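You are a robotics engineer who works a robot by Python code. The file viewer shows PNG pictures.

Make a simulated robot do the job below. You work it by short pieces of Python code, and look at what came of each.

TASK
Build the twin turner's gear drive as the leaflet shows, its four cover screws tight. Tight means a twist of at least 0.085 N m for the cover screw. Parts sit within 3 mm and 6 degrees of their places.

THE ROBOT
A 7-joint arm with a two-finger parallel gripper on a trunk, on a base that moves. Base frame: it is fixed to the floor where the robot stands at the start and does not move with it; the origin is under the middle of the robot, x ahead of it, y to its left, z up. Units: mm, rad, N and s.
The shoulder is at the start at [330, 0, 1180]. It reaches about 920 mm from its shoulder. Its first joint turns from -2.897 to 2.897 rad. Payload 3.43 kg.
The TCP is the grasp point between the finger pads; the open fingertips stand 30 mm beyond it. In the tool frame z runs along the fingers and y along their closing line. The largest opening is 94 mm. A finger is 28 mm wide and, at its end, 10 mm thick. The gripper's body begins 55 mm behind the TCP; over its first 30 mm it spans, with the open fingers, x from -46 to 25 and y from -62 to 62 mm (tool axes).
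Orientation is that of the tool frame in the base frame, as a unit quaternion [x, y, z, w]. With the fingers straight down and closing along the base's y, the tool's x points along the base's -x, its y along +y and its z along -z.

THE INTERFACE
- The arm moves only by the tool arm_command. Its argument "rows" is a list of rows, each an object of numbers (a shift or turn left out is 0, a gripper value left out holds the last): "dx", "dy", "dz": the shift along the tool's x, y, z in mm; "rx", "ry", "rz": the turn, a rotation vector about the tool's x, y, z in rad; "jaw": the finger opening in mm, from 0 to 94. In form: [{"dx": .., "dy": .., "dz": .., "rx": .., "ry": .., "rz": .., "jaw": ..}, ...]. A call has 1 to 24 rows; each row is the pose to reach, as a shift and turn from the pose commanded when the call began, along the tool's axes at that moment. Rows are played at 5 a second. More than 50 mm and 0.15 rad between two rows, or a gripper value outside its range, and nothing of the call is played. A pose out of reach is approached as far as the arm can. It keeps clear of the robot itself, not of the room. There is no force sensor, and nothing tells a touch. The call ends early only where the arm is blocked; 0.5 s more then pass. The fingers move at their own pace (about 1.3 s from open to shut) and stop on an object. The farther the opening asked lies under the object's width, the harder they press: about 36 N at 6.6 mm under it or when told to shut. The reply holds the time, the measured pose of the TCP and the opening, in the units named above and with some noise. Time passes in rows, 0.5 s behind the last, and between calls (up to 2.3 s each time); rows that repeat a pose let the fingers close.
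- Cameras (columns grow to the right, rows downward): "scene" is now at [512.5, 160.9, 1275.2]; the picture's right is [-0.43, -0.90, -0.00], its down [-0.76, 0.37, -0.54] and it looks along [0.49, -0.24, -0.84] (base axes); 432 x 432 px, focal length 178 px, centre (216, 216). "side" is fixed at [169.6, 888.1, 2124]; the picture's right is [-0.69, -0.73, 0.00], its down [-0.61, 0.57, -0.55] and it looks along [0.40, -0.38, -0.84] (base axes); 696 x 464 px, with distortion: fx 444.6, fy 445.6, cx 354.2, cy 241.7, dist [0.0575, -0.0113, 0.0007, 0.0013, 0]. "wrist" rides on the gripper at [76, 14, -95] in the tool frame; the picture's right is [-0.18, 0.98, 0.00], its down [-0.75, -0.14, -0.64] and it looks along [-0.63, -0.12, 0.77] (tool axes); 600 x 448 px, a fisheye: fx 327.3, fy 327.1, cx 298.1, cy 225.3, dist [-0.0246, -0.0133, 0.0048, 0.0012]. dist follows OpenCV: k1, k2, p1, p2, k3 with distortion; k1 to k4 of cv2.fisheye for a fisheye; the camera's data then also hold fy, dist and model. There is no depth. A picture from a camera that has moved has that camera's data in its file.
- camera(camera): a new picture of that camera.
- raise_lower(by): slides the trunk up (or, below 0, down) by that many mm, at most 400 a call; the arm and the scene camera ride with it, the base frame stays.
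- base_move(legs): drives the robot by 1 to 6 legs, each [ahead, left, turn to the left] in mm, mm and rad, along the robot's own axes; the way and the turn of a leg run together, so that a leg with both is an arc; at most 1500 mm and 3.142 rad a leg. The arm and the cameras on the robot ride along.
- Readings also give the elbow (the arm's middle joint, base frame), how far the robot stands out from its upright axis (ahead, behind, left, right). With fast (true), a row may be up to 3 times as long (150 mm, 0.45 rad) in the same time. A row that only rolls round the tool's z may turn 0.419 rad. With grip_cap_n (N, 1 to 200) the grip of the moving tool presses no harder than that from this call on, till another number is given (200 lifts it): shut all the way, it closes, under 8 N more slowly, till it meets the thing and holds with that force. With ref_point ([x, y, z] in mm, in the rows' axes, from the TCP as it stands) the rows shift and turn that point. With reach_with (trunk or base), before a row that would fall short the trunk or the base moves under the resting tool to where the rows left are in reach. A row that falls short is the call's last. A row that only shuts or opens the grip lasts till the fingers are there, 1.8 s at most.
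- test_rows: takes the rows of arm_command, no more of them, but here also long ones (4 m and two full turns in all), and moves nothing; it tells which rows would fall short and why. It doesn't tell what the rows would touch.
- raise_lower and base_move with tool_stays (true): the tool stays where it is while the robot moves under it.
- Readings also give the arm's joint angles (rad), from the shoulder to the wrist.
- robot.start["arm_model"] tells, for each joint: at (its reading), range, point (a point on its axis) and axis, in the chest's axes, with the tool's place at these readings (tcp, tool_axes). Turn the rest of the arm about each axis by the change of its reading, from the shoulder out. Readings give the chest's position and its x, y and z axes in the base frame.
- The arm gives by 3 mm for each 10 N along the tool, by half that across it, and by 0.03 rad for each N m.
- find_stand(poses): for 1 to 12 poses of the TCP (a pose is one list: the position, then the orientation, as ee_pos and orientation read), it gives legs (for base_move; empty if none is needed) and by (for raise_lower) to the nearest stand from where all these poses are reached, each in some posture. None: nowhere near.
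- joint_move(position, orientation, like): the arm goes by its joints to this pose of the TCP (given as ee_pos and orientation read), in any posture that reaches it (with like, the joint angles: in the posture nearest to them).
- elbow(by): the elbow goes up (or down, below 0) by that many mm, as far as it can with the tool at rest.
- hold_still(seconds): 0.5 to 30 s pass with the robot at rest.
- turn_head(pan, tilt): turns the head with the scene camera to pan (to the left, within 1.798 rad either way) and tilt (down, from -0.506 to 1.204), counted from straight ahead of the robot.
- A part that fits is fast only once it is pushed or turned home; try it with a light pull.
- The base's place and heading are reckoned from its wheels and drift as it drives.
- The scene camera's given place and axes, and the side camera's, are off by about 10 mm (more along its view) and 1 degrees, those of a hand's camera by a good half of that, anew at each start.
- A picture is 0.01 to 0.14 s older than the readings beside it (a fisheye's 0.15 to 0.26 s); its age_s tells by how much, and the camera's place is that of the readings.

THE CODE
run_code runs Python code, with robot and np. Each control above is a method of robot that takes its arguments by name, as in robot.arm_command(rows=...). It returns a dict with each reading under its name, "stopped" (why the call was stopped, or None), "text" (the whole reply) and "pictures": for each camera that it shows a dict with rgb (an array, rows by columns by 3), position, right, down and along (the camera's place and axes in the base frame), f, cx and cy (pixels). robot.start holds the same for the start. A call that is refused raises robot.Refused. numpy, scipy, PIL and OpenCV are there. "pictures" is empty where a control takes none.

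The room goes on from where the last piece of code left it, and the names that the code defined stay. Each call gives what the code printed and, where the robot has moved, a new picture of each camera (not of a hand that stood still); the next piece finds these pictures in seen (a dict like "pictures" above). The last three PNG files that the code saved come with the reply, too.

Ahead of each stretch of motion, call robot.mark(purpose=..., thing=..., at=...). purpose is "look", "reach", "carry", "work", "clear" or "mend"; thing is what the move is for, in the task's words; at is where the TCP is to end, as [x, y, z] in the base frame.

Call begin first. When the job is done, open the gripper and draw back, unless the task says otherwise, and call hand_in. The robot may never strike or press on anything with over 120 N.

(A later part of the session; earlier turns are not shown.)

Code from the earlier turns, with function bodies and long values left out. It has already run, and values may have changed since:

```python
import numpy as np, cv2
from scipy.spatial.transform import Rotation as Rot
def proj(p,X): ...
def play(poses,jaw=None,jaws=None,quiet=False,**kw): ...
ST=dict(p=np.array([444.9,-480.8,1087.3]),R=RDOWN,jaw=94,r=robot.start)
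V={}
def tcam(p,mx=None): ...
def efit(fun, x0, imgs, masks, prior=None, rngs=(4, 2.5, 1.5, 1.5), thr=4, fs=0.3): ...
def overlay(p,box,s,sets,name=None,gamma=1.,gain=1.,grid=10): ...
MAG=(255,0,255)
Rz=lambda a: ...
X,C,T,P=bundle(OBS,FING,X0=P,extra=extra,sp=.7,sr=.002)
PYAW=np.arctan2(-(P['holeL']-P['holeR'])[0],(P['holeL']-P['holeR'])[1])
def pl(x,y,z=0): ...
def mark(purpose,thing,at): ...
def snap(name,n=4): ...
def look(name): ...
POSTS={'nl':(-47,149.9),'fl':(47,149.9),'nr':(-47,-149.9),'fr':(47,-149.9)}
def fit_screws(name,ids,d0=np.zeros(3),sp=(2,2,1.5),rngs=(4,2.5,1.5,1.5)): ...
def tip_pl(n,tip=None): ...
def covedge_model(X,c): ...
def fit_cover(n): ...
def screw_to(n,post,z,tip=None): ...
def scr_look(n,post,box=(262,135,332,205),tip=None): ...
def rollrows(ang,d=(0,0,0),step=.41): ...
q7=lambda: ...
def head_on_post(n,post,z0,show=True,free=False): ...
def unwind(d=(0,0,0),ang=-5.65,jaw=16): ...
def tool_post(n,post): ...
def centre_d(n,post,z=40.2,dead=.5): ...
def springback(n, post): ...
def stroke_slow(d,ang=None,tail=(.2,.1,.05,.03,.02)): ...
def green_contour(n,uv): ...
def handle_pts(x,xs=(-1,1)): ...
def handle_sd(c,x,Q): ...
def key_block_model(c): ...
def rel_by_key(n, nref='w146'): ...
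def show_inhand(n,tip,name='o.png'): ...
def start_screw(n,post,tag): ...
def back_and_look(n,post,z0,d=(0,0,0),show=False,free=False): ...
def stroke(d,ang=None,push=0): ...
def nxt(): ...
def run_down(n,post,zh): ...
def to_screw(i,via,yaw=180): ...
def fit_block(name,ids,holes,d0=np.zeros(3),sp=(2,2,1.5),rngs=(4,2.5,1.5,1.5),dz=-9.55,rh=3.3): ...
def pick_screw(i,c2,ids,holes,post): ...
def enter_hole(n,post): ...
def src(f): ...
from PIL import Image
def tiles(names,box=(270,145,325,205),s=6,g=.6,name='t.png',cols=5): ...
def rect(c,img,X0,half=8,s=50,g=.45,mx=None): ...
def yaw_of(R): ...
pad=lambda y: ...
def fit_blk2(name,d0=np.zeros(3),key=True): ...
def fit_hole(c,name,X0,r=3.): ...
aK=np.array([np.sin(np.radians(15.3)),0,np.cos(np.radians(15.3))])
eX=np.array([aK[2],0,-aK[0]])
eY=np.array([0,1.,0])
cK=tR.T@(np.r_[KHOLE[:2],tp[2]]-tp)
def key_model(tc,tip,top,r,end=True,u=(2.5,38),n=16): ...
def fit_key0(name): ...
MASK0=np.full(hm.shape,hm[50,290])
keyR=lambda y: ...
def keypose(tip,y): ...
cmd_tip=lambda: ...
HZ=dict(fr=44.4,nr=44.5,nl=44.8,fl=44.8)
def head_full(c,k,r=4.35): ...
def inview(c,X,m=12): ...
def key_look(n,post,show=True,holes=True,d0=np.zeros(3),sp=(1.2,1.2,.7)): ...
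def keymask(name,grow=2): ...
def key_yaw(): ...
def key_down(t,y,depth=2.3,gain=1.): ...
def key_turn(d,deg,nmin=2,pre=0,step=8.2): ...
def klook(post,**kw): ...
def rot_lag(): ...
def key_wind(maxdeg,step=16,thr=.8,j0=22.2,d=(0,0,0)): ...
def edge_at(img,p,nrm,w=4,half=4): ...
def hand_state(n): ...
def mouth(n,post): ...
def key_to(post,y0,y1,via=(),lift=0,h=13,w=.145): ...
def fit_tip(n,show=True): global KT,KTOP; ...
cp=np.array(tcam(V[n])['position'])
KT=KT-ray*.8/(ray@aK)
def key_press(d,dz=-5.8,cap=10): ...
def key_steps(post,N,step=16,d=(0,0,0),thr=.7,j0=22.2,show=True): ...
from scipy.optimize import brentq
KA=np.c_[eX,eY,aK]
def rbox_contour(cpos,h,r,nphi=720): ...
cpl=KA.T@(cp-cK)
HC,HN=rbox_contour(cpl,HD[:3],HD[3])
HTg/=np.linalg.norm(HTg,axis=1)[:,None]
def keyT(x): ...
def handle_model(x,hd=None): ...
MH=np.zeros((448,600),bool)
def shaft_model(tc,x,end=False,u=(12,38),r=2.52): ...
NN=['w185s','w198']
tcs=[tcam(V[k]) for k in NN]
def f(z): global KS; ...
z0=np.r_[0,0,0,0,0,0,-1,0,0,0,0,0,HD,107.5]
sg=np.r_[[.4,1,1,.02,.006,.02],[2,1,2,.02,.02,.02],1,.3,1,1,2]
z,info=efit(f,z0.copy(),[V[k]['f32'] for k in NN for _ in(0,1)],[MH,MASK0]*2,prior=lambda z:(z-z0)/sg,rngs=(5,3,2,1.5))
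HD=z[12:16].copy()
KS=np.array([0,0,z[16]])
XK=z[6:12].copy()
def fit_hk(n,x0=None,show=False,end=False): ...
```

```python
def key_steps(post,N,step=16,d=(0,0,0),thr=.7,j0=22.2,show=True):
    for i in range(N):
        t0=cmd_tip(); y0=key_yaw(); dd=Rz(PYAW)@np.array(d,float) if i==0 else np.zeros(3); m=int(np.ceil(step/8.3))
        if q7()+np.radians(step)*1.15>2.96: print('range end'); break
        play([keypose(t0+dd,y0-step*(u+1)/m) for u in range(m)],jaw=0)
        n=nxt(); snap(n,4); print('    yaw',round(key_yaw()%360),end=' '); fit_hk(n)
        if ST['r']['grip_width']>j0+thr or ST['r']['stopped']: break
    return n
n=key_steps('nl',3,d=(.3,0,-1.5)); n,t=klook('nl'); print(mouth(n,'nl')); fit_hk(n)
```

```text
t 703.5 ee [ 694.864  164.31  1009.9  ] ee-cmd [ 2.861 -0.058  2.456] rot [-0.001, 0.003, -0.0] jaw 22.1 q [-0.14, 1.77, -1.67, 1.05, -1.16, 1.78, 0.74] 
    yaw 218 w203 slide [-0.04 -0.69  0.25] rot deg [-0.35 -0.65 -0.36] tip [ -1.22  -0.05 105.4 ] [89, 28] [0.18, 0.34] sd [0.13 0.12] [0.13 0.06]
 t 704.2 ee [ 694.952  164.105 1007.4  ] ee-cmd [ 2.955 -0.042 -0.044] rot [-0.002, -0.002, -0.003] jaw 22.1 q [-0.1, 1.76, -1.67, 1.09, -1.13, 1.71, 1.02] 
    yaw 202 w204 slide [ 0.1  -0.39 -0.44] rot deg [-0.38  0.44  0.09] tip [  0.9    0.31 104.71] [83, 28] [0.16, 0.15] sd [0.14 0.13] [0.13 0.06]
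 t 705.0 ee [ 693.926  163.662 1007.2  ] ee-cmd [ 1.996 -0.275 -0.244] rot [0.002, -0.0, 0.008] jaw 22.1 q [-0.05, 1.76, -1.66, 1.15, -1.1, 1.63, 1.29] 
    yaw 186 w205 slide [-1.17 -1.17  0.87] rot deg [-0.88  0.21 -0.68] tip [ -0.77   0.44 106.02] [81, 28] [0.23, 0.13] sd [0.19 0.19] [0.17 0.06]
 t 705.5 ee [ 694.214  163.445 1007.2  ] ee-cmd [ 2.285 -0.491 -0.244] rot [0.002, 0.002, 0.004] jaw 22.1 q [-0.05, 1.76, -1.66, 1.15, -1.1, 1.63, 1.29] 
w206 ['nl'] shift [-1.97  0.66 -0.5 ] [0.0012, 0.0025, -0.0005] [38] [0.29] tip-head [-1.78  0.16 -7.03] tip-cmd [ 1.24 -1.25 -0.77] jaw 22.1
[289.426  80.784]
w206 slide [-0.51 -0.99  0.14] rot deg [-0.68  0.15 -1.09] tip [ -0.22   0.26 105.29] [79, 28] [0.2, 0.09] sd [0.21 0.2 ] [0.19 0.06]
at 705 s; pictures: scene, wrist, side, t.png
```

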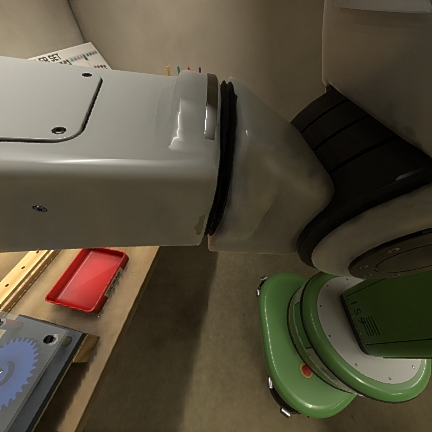

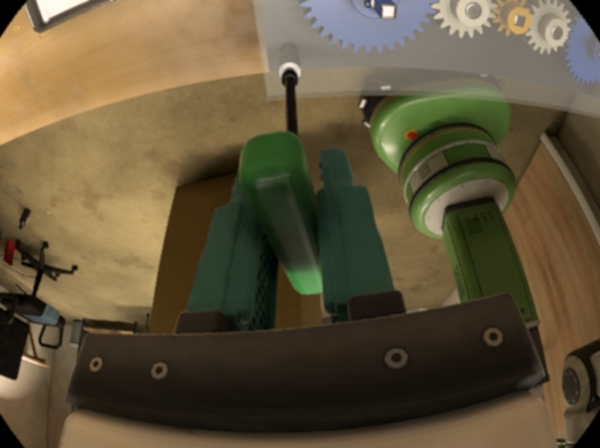

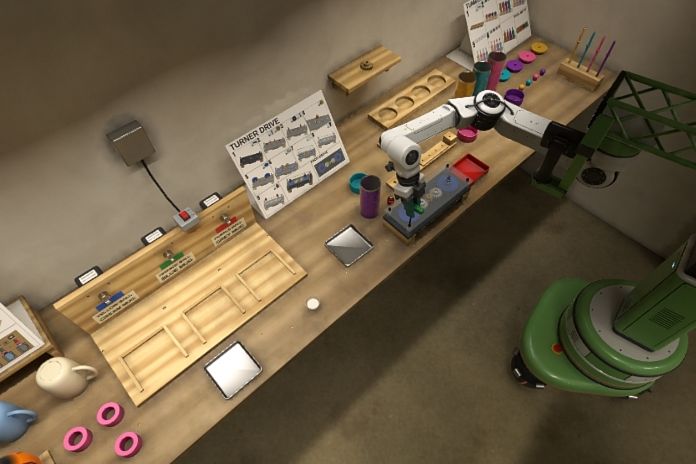

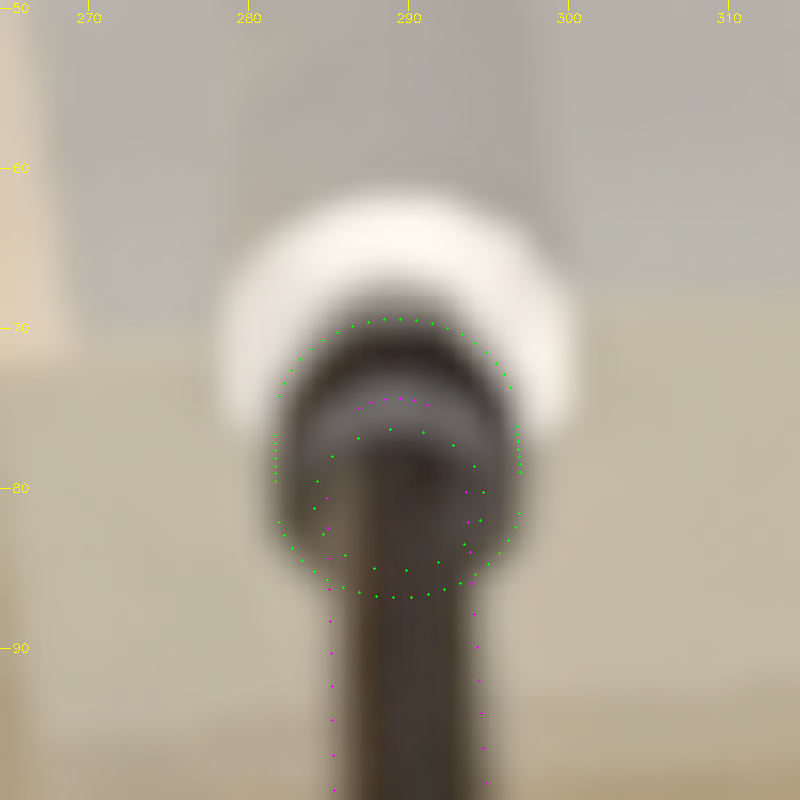

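```python
n=key_steps('nl',4,step=16,thr=.5,d=(.5,0,0))
```

```text
t 706.2 ee [ 694.303  163.24  1007.2  ] ee-cmd [ 1.996 -0.504 -0.244] rot [-0.002, 0.007, 0.01] jaw 22.2 q [-0.01, 1.77, -1.66, 1.21, -1.08, 1.55, 1.57] 
    yaw 170 w207 slide [ 0.39 -0.53 -0.67] rot deg [-0.53  0.8  -0.71] tip [  1.87   0.44 104.47] [79, 28] [0.21, 0.28] sd [0.16 0.16] [0.16 0.06]
 t 706.9 ee [ 694.531  163.728 1007.8  ] ee-cmd [2.392 0.127 0.356] rot [-0.0, 0.011, 0.012] jaw 22.4 q [0.04, 1.79, -1.67, 1.28, -1.07, 1.45, 1.85] 
    yaw 154 w208 slide [-0.07 -0.56 -0.3 ] rot deg [-0.16  0.31 -1.7 ] tip [  0.5   -0.28 104.86] [85, 28] [0.16, 0.18] sd [0.12 0.12] [0.12 0.06]
 t 707.9 ee [ 694.514  163.428 1007.8  ] ee-cmd [ 2.577 -0.081  0.356] rot [0.001, 0.008, 0.011] jaw 22.6 q [0.07, 1.82, -1.69, 1.35, -1.08, 1.36, 2.15] 
    yaw 138 w209 slide [-0.07 -0.7   0.  ] rot deg [-0.15  0.6  -2.47] tip [  1.04  -0.45 105.15] [95, 28] [0.15, 0.13] sd [0.1 0.1] [0.11 0.06]
 t 708.7 ee [ 694.043  163.956 1007.8  ] ee-cmd [2.324 0.479 0.356] rot [-0.0, 0.005, 0.007] jaw 24.4 q [0.09, 1.86, -1.72, 1.42, -1.1, 1.26, 2.46] 
    yaw 121 w210 slide [ 0.12 -0.58 -0.21] rot deg [-0.3   0.23 -5.25] tip [  0.56  -0.05 104.95] [101, 28] [0.19, 0.15] sd [0.12 0.11] [0.13 0.07]
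at 709 s; pictures: scene, wrist, side
```

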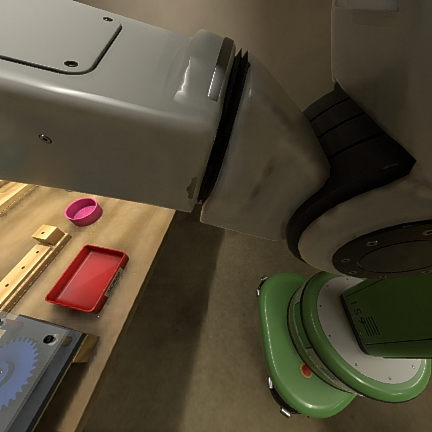

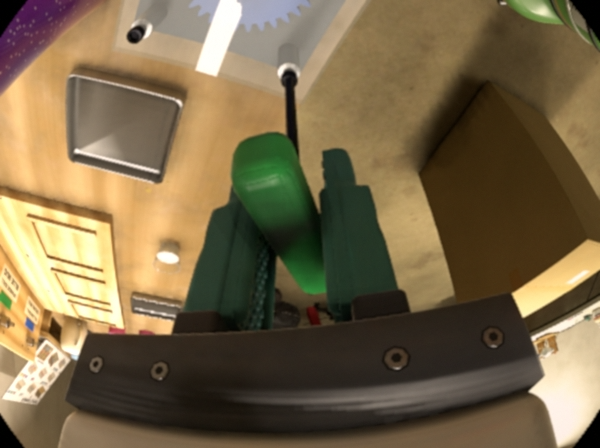

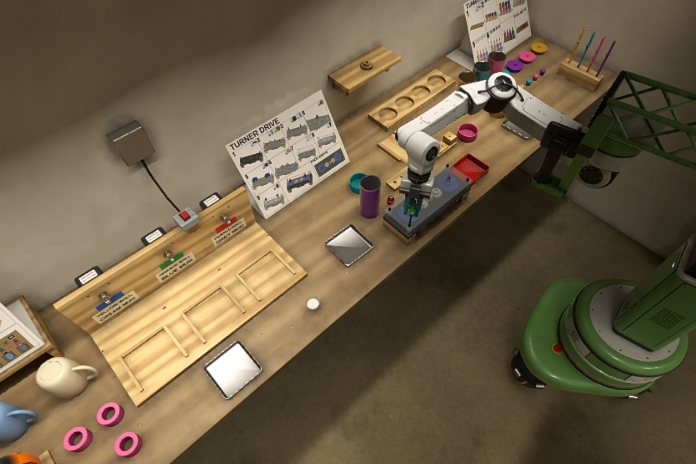

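```python
snap('w210',16); key_look('w210','nl',show=False)
T=[]
for k,post in (('w210','fl'),('w198','fl'),('w199','fl'),('w200','fl'),('w186s','nr'),('w189','nr'),('w191','nr'),('w194','nr'),('w196','nr'),('w197','nr')):
    c=C[k]; X=pl(*POSTS[post],HZ[post]); uv=proj(c,[X])[0].round().astype(int); sub=V[k]['f32'][uv[1]-3:uv[1]+4,uv[0]-3:uv[0]+4]
    o=rect(c,V[k]['f32'],X,half=6,s=22,g=.7,mx=max(np.percentile(sub,90)*1.5,20)); cv2.putText(o,k+post,(3,15),0,.55,(255,0,0),1); T.append(o)
Image.fromarray(np.vstack([np.hstack(T[:5]),np.hstack(T[5:])])).save('o.png')
```

```text
w210 ['nl', 'fl'] shift [-0.39  1.3  -0.75] [0.0007, 0.0068, -0.0139] [63] [0.36] tip-head [-0.7   1.05 -7.07] tip-cmd [ 1.83 -0.37 -0.81] jaw 24.4
at 709 s; pictures: o.png
```

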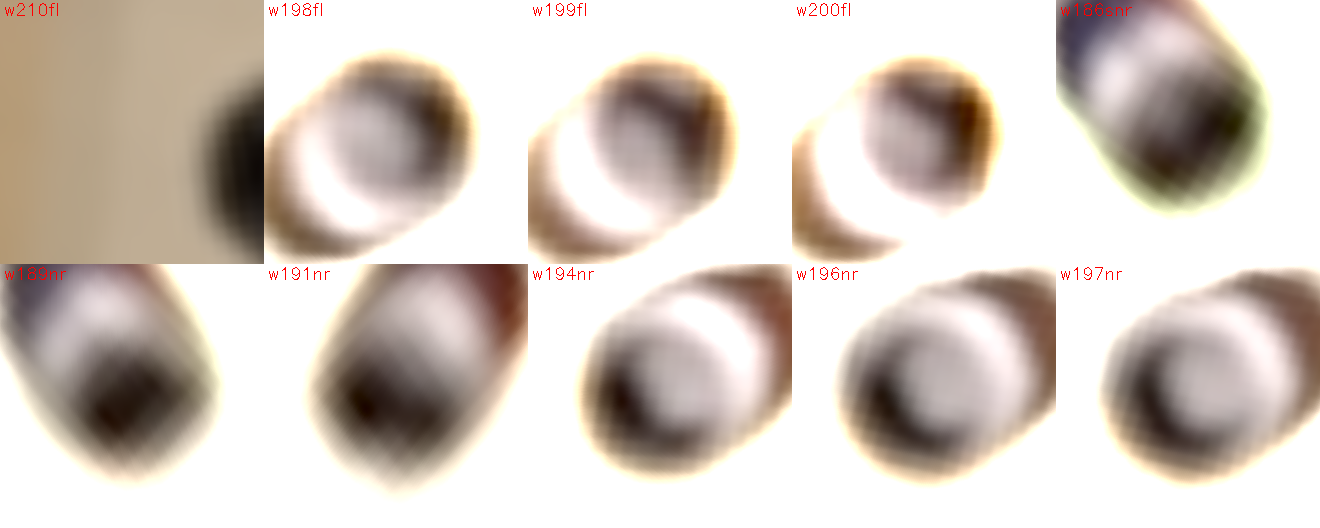

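```python
t0=cmd_tip(); y0=key_yaw(); play([keypose(t0+[0,0,1],y0+7.5)],jaw=0,grip_cap_n=200)
KOFF=np.array([2.8,-1.8,1.0])
P,ok=key_to('fl',key_yaw(),228,via=[],lift=26,w=.2,h=12)
if ok:
    play(P,jaw=0,fast=True); n=nxt(); look(n); snap(n,10); xh,tip=fit_hk(n,end=True); xt=fit_tip(n); t=key_look(n,'fl')
```

```text
t 709.5 ee [ 694.253  164.144 1008.1  ] ee-cmd [ 2.432  0.66  -0.344] rot [-0.0, 0.011, 0.006] jaw 21.6 q [0.09, 1.84, -1.7, 1.39, -1.08, 1.3, 2.32] 
14 [[-50.0, 151.0, 45.0], [-50.0, 151.0, 52.0], [-46.0, 151.0, 65.0], [-36.0, 151.0, 66.0], [-26.0, 152.0, 67.0], [-16.0, 152.0, 67.0], [-5.0, 152.0, 68.0], [5.0, 152.0, 68.0], [16.0, 152.0, 69.0], [26.0, 152.0, 69.0], [37.0, 152.0, 69.0], [42.0, 152.0, 68.0], [44.0, 152.0, 57.0], [44.0, 152.0, 56.0]]
[129, 129, 132, 143, 154, 165, 176, 187, 198, 209, 220, 228, 228, 228]
every row is in reach
 t 712.7 ee [ 789.041  164.872 1022.4  ] ee-cmd [ 2.865  1.43  -2.3  ] rot [0.002, 0.007, -0.004] jaw 21.6 q [-0.27, 1.78, -1.78, 0.56, -1.22, 1.9, 0.19] 
 t 713.2 ee [ 788.946  164.977 1022.5  ] ee-cmd [ 2.771  1.536 -2.2  ] rot [0.002, 0.007, -0.004] jaw 21.6 q [-0.27, 1.78, -1.78, 0.56, -1.22, 1.9, 0.19] 
w211 slide [-0.1  -0.59 -0.15] rot deg [-0.23  1.01 -0.08] tip [  1.75  -0.16 104.99] [93, 33] [0.2, 0.16] sd [0.08 0.1 ] [0.05 0.05]
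tip change [ 1.18 -0.28 -0.03  2.51] [38] [0.14]
w211 ['nl', 'fl'] shift [-0.1  -0.59  0.46] [-0.0023, 0.0069, -0.0011] [99] [0.28] tip-head [-0.55  0.65 10.4 ] tip-cmd [ 2.26 -1.14 -0.6 ] jaw 21.6
at 713 s; pictures: scene, wrist, side, o.png, t.png
```

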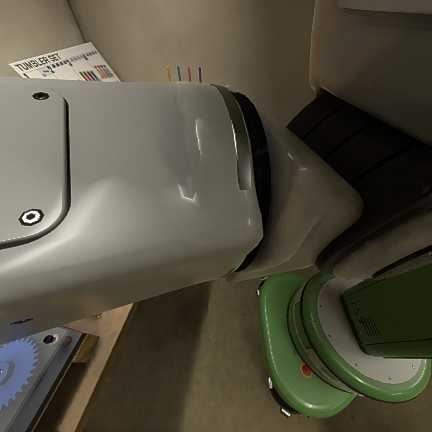

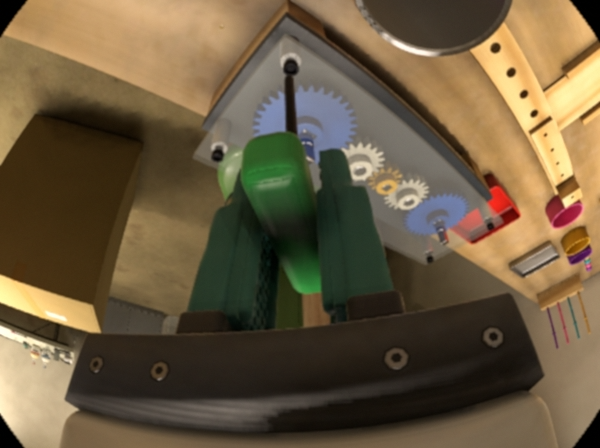

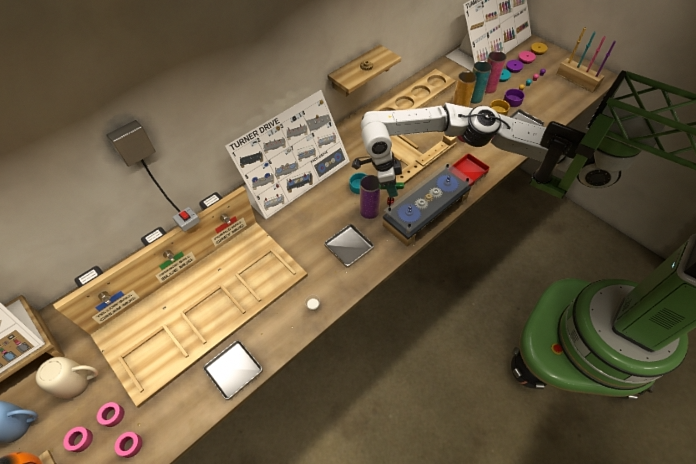

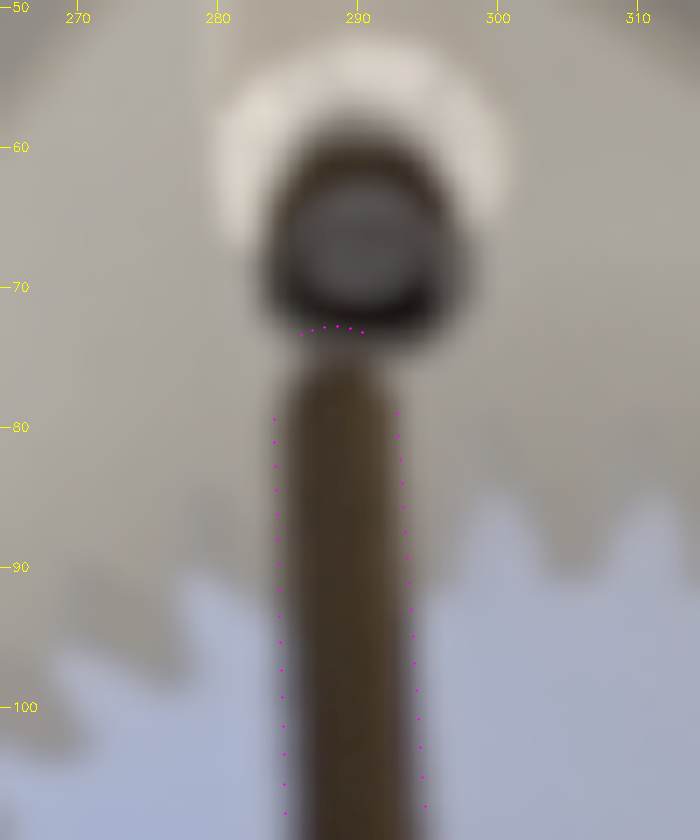

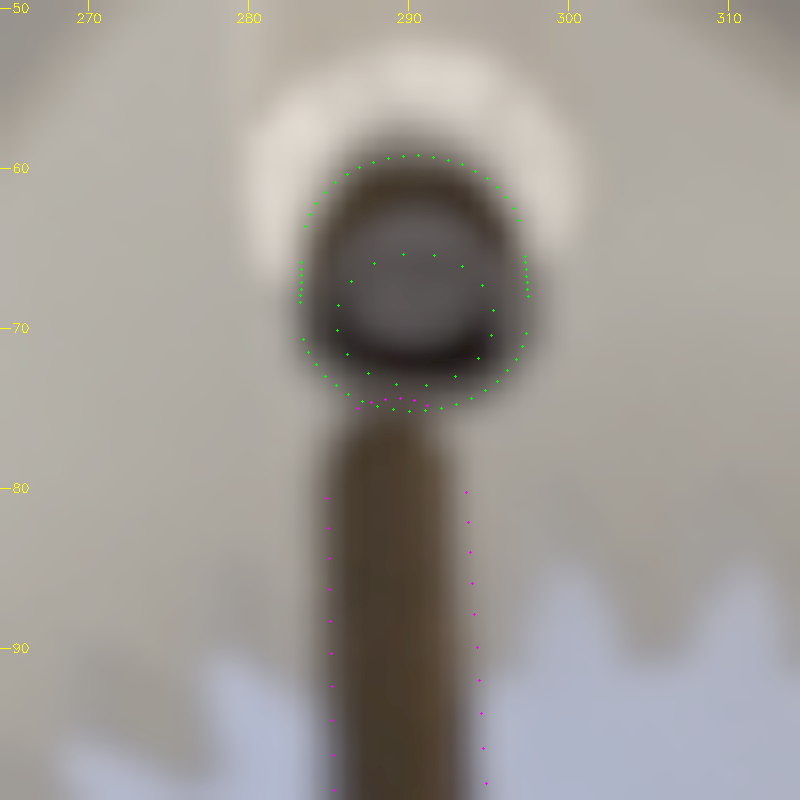

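```python
KT=KT-aK*1.85+eX*.5-eY*.3; print(proj(tcam(V[n]),[KT])[0])
t=key_look(n,'fl',show=False)
key_down(t,229,depth=1.0); n,t=klook('fl'); print(mouth(n,'fl'),proj(tcam(V[n]),[KT])[0])
```

```text
[288.594  78.486]
w211 ['nl', 'fl'] shift [-0.1  -0.59  0.46] [-0.0023, 0.0069, -0.0011] [99] [0.28] tip-head [-0.4   1.21 12.26] tip-cmd [ 2.29 -1.14 -0.6 ] jaw 21.6
 t 714.4 ee [ 788.68  163.79 1010.2 ] ee-cmd [ 2.112  1.556 -1.244] rot [0.002, 0.006, -0.004] jaw 21.6 q [-0.26, 1.77, -1.78, 0.59, -1.23, 1.88, 0.18] 
 t 714.9 ee [ 788.774  163.685 1010.3  ] ee-cmd [ 2.206  1.451 -1.144] rot [0.002, 0.006, -0.004] jaw 21.6 q [-0.26, 1.77, -1.78, 0.59, -1.23, 1.88, 0.18] 
w212 ['nl', 'fl'] shift [-1.38 -0.86  0.15] [-0.0033, 0.004, -0.0025] [91] [0.25] tip-head [-1.27  0.66 -0.74] tip-cmd [ 1.03 -0.47 -0.33] jaw 21.6
[290.873  78.216] [288.594  78.486]
at 715 s; pictures: scene, wrist, side, t.png
```

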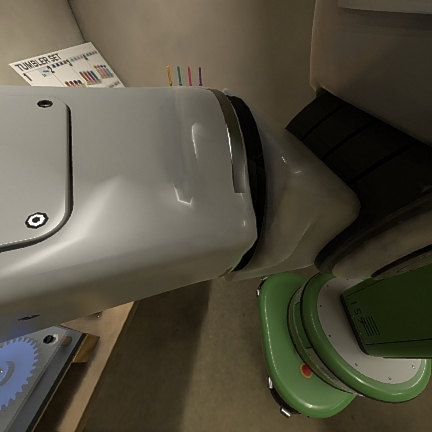

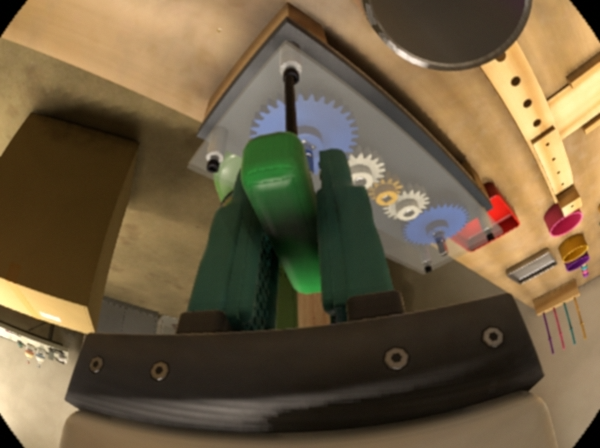

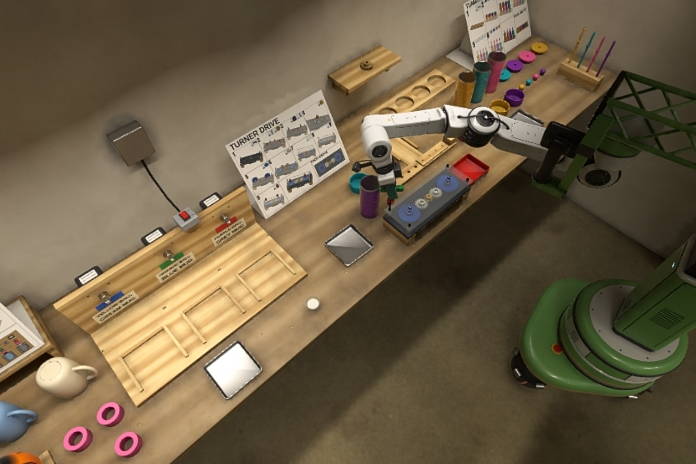

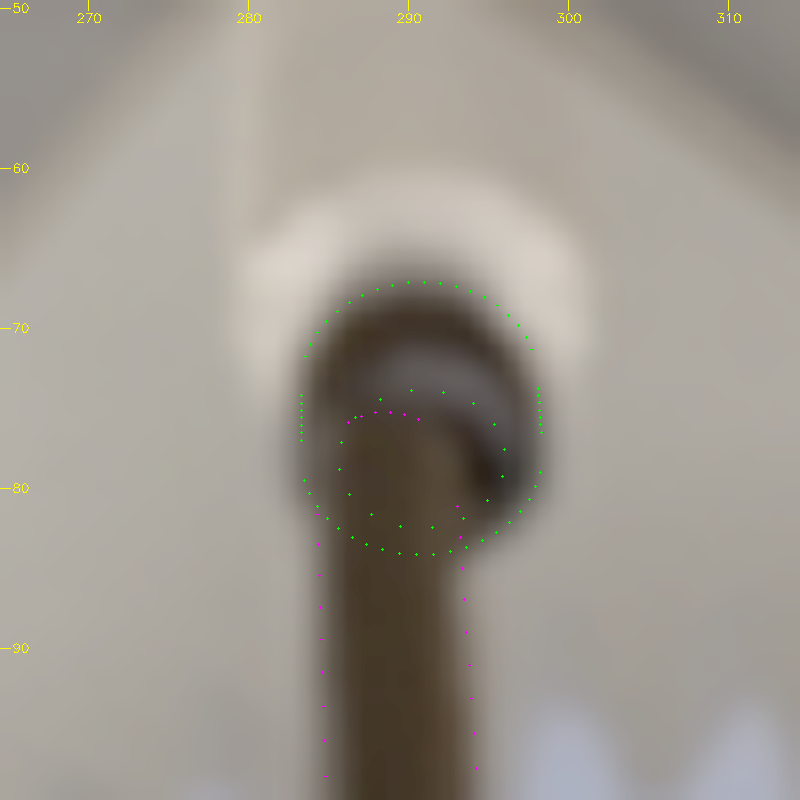

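```python
mark('work','cover screw',ST['p']+[1,-1,-4])
def key_press(d,dz=-4.2,turn=0):
    t0=cmd_tip(); y0=key_yaw(); d=Rz(PYAW)@np.array([d[0],d[1],0.])
    play([keypose(t0+d+[0,0,dz*s],y0-turn*s) for s in(0,.2,.6,1)],jaw=0,quiet=True)
key_press((1.05,-.7),turn=4); n,t=klook('fl'); print(mouth(n,'fl')); fit_hk(n)
```

```text
t 716.4 ee [ 790.588  162.081 1007.7  ] ee-cmd [3.005 0.607 0.456] rot [0.007, 0.007, 0.005] jaw 21.5 q [-0.24, 1.76, -1.77, 0.6, -1.22, 1.87, 0.24] 
w213 ['nl', 'fl'] shift [-0.81 -1.13  0.44] [-0.0029, 0.0066, -0.0033] [92] [0.3] tip-head [-0.17 -0.76 -1.93] tip-cmd [ 1.07 -1.18  2.68] jaw 21.5
[287.681  79.268]
w213 slide [-0.77 -0.82  0.35] rot deg [ 0.06  0.23 -0.09] tip [ -0.35  -0.92 105.51] [95, 28] [0.16, 0.19] sd [0.14 0.13] [0.13 0.06]
at 716 s; pictures: scene, wrist, side, t.png
```

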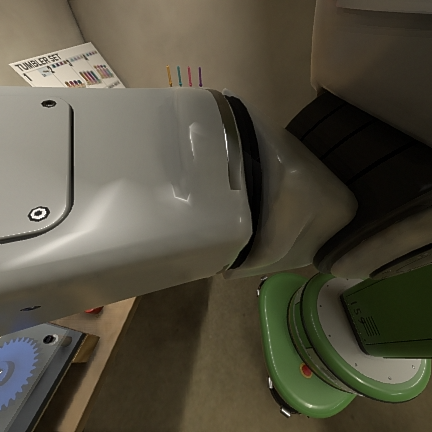

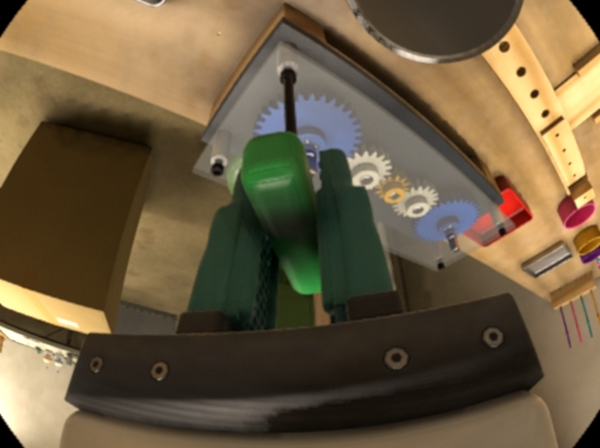

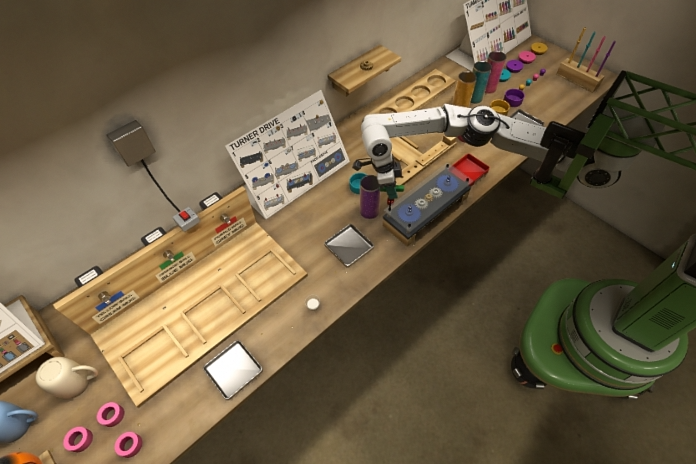

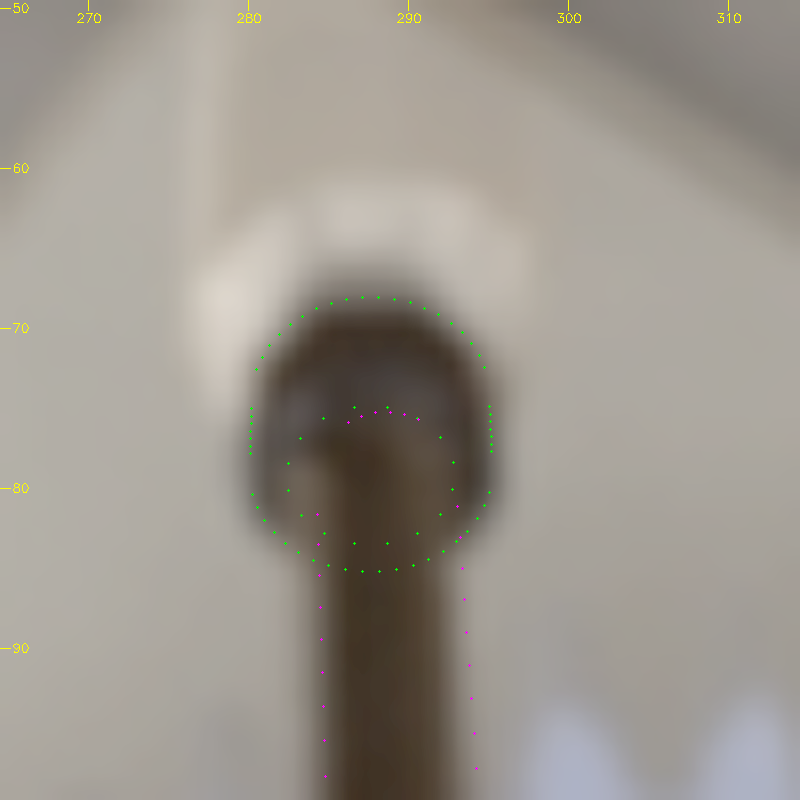

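```python
key_turn((0,.4,0),32); n,t=klook('fl'); print(mouth(n,'fl')); fit_hk(n)
```

```text
t 718.3 ee [ 788.563  161.693 1005.9  ] ee-cmd [ 1.26   0.092 -1.344] rot [0.002, 0.01, 0.003] jaw 21.5 q [-0.16, 1.74, -1.72, 0.68, -1.14, 1.79, 0.83] 
w214 ['nl', 'fl'] shift [-1.57  0.23 -0.33] [0.0008, 0.002, -0.0003] [34] [0.22] tip-head [-0.96 -0.44 -5.77] tip-cmd [ 0.27 -1.25 -1.17] jaw 21.5
[288.021  81.962]
w214 slide [-0.26 -0.55 -0.1 ] rot deg [ 0.02  0.57 -0.19] tip [  0.78  -0.59 105.05] [81, 28] [0.17, 0.16] sd [0.16 0.15] [0.15 0.06]
at 718 s; pictures: scene, wrist, side, t.png
```

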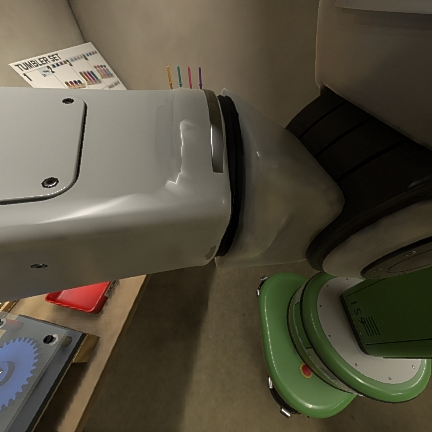

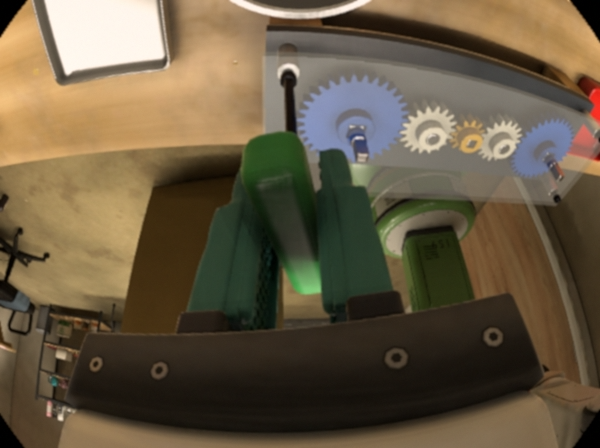

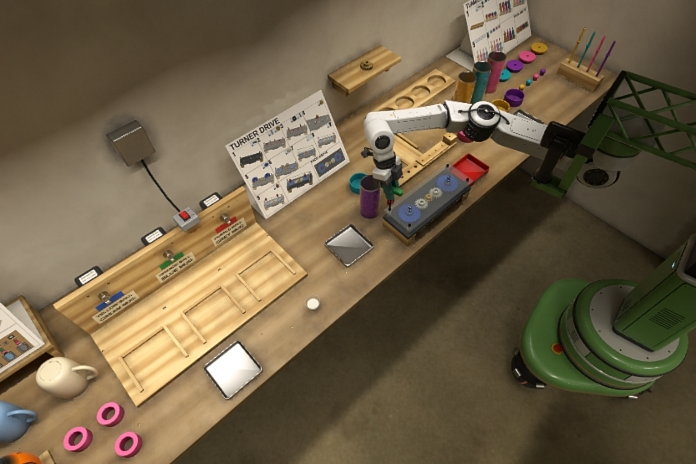

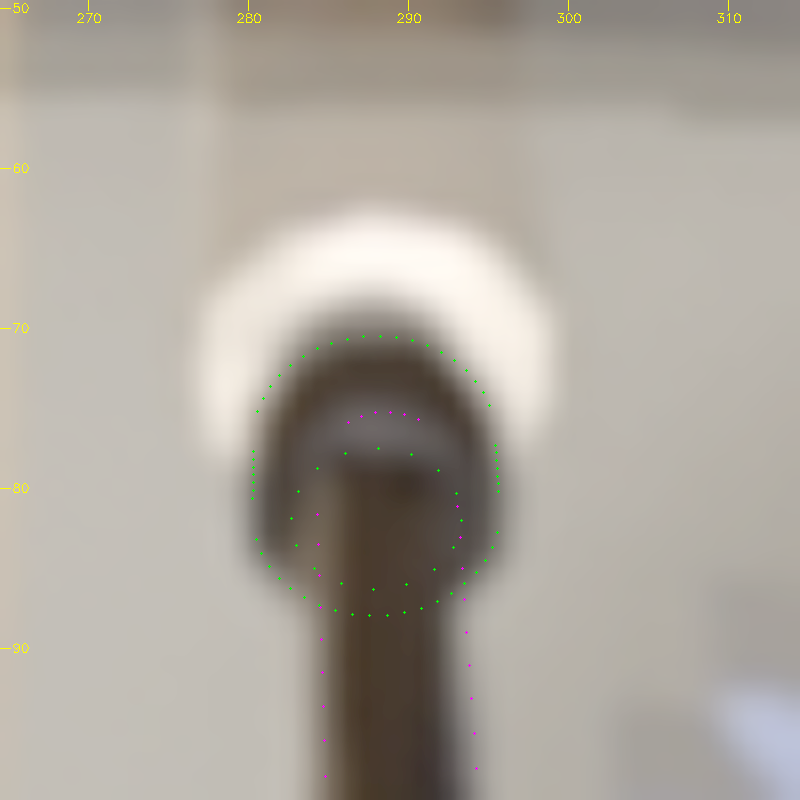

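```python
def key_go(deg,d=(0,0,0),**kw):
    t0=cmd_tip(); y0=key_yaw(); d=Rz(PYAW)@np.array(d,float); m=int(np.ceil(deg/8.3))
    play([keypose(t0+d*min(1,(i+1)/2),y0-deg*(i+1)/m) for i in range(m)],jaw=0,**kw)
    n=nxt(); snap(n,6); print('    yaw',round(key_yaw()%360),end=' '); x,_=fit_hk(n); return n,np.degrees(x[5])
n,tw=key_go(45,d=(.4,.3,0),grip_cap_n=10)
```

```text
t 720.3 ee [ 788.763  161.682 1005.8  ] ee-cmd [ 1.602 -0.164 -1.444] rot [0.007, 0.006, 0.01] jaw 22.0 q [-0.0, 1.74, -1.68, 0.94, -1.09, 1.54, 1.68] 
    yaw 148 w215 slide [-0.68 -0.69  0.33] rot deg [-0.81  0.1  -0.88] tip [ -0.48   0.79 105.48] [82, 28] [0.16, 0.15] sd [0.12 0.11] [0.12 0.06]
at 720 s; pictures: scene, wrist, side
```

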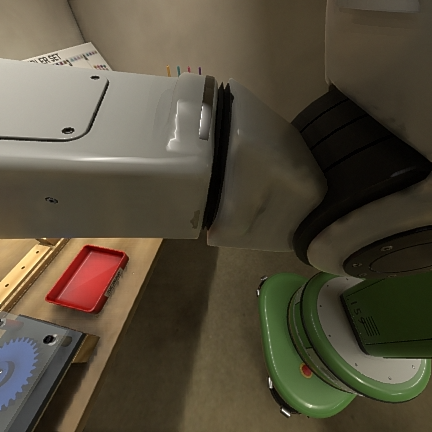

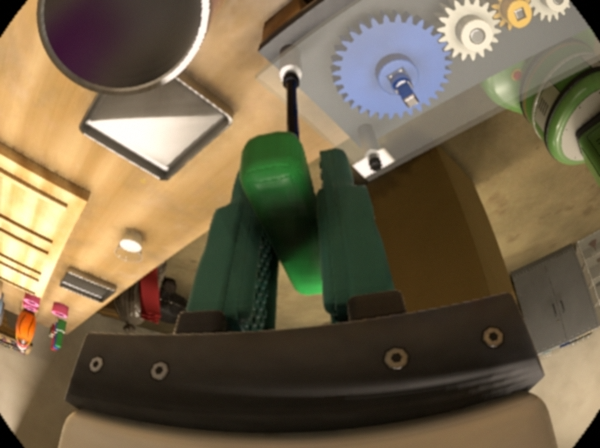

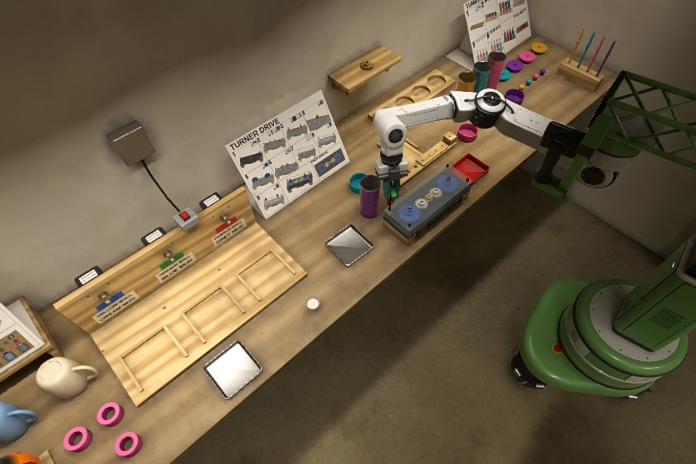

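```python
n,tw=key_go(30)
```

```text
t 721.5 ee [ 788.458  161.599 1005.8  ] ee-cmd [ 1.611 -0.446 -1.444] rot [0.002, 0.005, 0.012] jaw 22.7 q [0.07, 1.79, -1.7, 1.11, -1.11, 1.37, 2.26] 
    yaw 118 w216 slide [-0.79 -0.61  0.05] rot deg [-0.7  -0.33 -1.81] tip [ -1.37   0.68 105.2 ] [97, 28] [0.2, 0.14] sd [0.1 0.1] [0.11 0.07]
at 722 s; pictures: scene, wrist, side
```

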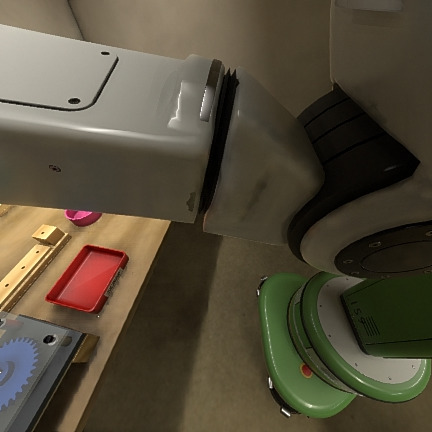

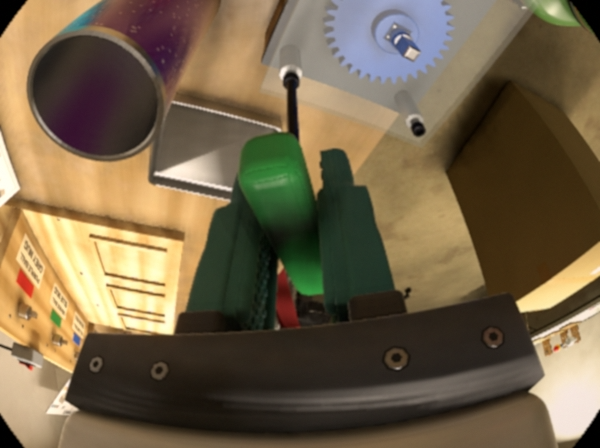

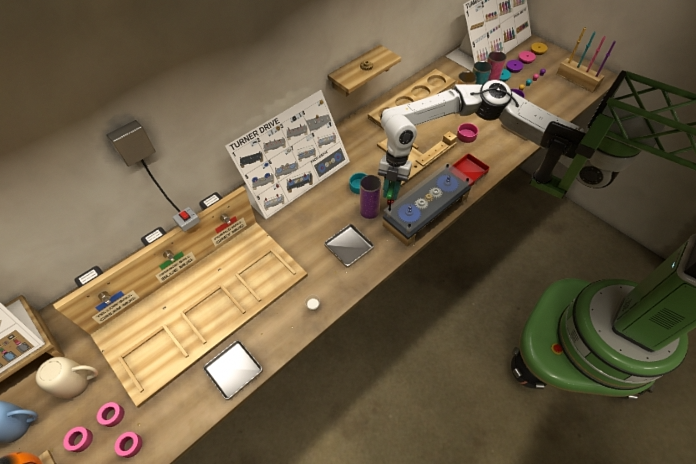

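```python
t0=cmd_tip(); y0=key_yaw(); play([keypose(t0+[0,0,.5],y0+4.5)],jaw=0,grip_cap_n=200)
KOFF=np.array([1.8,-1.2,-1.2])
P,ok=key_to('nr',key_yaw(),250,via=[pl(30,100,78),pl(0,0,80),pl(-30,-100,78)],lift=26,w=.2,h=15)
if ok:
    play(P,jaw=0,fast=True); n=nxt(); look(n); snap(n,10); xh,tip=fit_hk(n,end=True); xt=fit_tip(n); t=key_look(n,'nr')
```

```text
t 722.4 ee [ 790.543  161.283 1006.6  ] ee-cmd [ 3.656 -0.723 -1.144] rot [0.001, 0.005, 0.0] jaw 21.4 q [0.06, 1.78, -1.7, 1.09, -1.11, 1.39, 2.18] 
17 [[46.0, 151.0, 46.0], [46.0, 151.0, 53.0], [44.0, 144.0, 68.0], [36.0, 120.0, 74.0], [29.0, 95.0, 78.0], [21.0, 70.0, 79.0], [13.0, 45.0, 79.0], [6.0, 19.0, 80.0], [-2.0, -6.0, 80.0], [-9.0, -31.0, 79.0], [-17.0, -57.0, 79.0], [-25.0, -82.0, 78.0], [-33.0, -107.0, 77.0], [-42.0, -131.0, 76.0], [-48.0, -147.0, 73.0], [-49.0, -149.0, 62.0], [-49.0, -149.0, 61.0]]
[123, 123, 125, 136, 147, 157, 168, 179, 189, 200, 211, 221, 232, 243, 250, 250, 250]
every row is in reach
 t 726.2 ee [ 692.762 -135.838 1025.4  ] ee-cmd [ 4.19  -0.048 -2.348] rot [0.002, 0.003, -0.002] jaw 21.4 q [0.67, 1.84, -1.5, 1.93, -1.22, 1.8, 0.24] 
 t 726.7 ee [ 692.767 -135.738 1025.6  ] ee-cmd [ 4.195  0.052 -2.148] rot [0.002, 0.003, -0.002] jaw 21.4 q [0.67, 1.84, -1.5, 1.93, -1.22, 1.8, 0.24] 
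w217 slide [-1.45 -0.77  0.5 ] rot deg [-0.58 -0.8  -0.28] tip [ -2.92   0.3  105.64] [88, 34] [0.15, 0.12] sd [0.08 0.09] [0.04 0.05]
tip change [ 1.54  1.41 -0.11  2.38] [37] [0.12]
w217 ['nr'] shift [-1.83 -1.32 -0.5 ] [-0.0018, 0.0033, -0.0009] [51] [0.14] tip-head [ 1.24 -0.89 13.45] tip-cmd [ 3.02 -2.11 -2.75] jaw 21.4
at 727 s; pictures: scene, wrist, side, o.png, t.png
```

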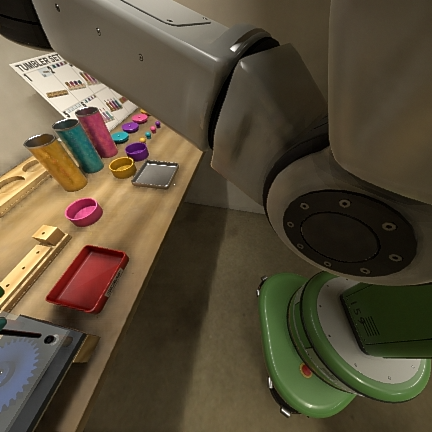

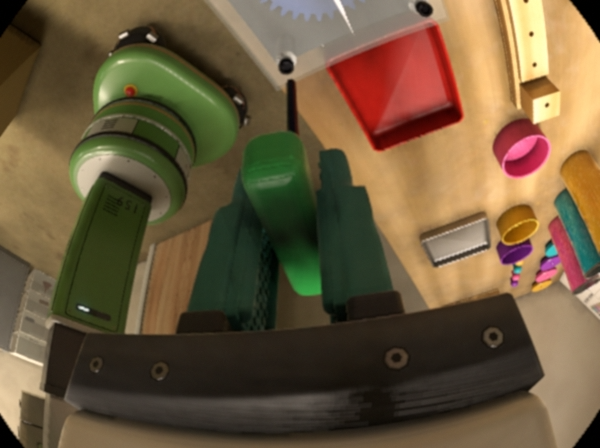

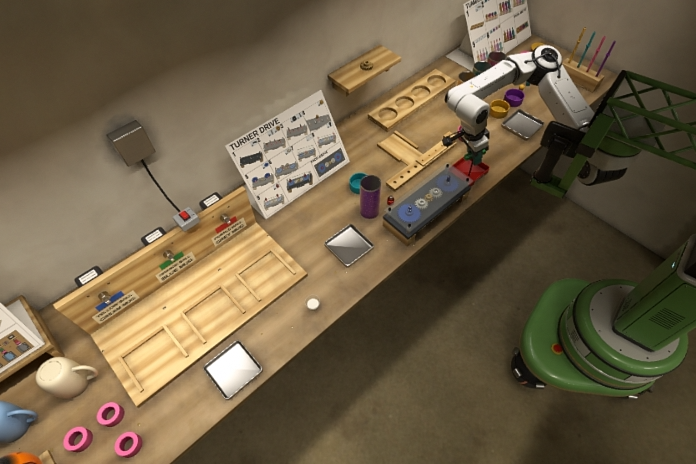

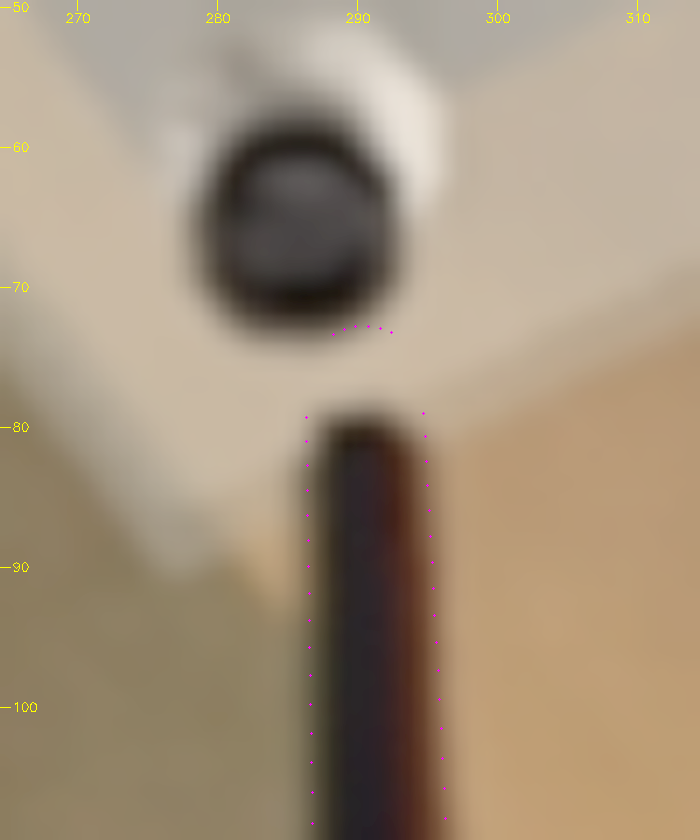

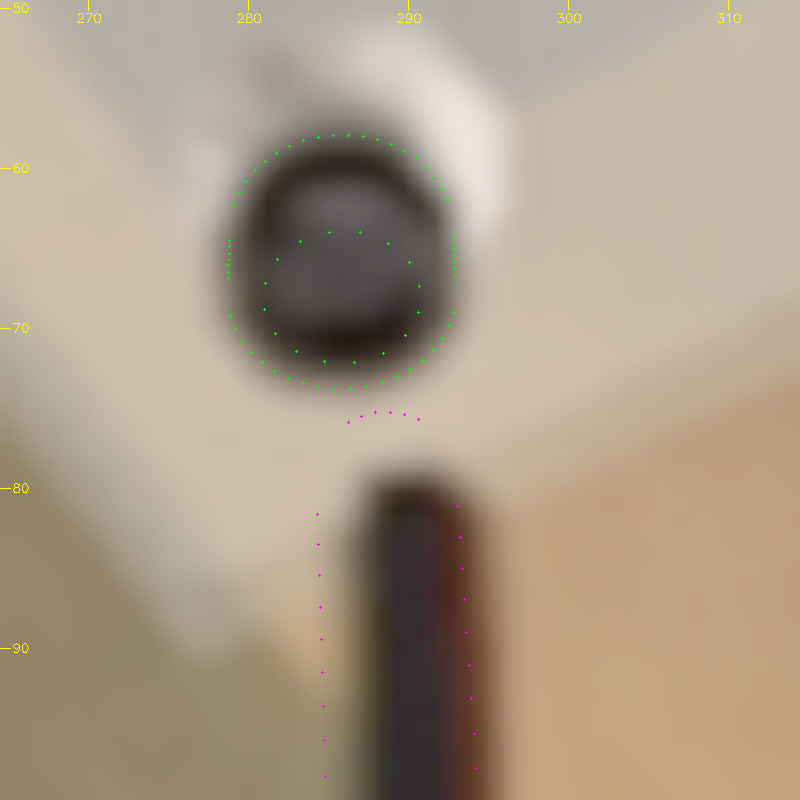

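```python
KT=tip.copy(); o,M=keyT(xh); KTOP=o.copy()
xt=fit_tip(n); KT=KT+eX*xt[0]+eY*xt[1]; KTOP=KTOP+eY*xt[2]
ray=(KT-cp)/np.linalg.norm(KT-cp); KT=KT+ray*(105.4-(KT-cK)@aK)/(ray@aK); print(KA.T@(KT-cK)); XK=xh.copy()
t=key_look(n,'nr',show=False)
if np.abs(xt[:2]).max()<.8:
    key_down(t,250,depth=.8); n,t=klook('nr'); print(mouth(n,'nr'),proj(tcam(V[n]),[KT])[0])
```

```text
tip change [ 0.03 -0.01  0.02  2.5 ] [38] [0.11]
[ -2.757   0.315 105.4  ]
w217 ['nr'] shift [-1.82 -1.3  -0.46] [-0.0018, 0.0033, -0.0009] [54] [0.13] tip-head [ 0.96 -3.72 13.43] tip-cmd [ 3.03 -2.09 -2.71] jaw 21.4
 t 727.8 ee [ 691.459 -132.26  1012.5  ] ee-cmd [ 3.79  -0.207 -1.015] rot [0.003, 0.003, 0.001] jaw 21.4 q [0.66, 1.82, -1.52, 1.93, -1.24, 1.78, 0.25] 
 t 728.3 ee [ 691.464 -132.16  1012.6  ] ee-cmd [ 3.796 -0.107 -0.915] rot [0.004, 0.001, 0.001] jaw 21.4 q [0.66, 1.82, -1.52, 1.93, -1.24, 1.78, 0.25] 
w218 ['nr', 'fr'] shift [-1.12  0.26  0.52] [-0.0021, 0.0029, -0.0003] [90] [0.14] tip-head [-0.29  1.81  1.35] tip-cmd [ 2.76 -0.28 -0.56] jaw 21.4
[292.609  83.008] [290.662  82.129]
at 728 s; pictures: scene, wrist, side, o.png, t.png
```

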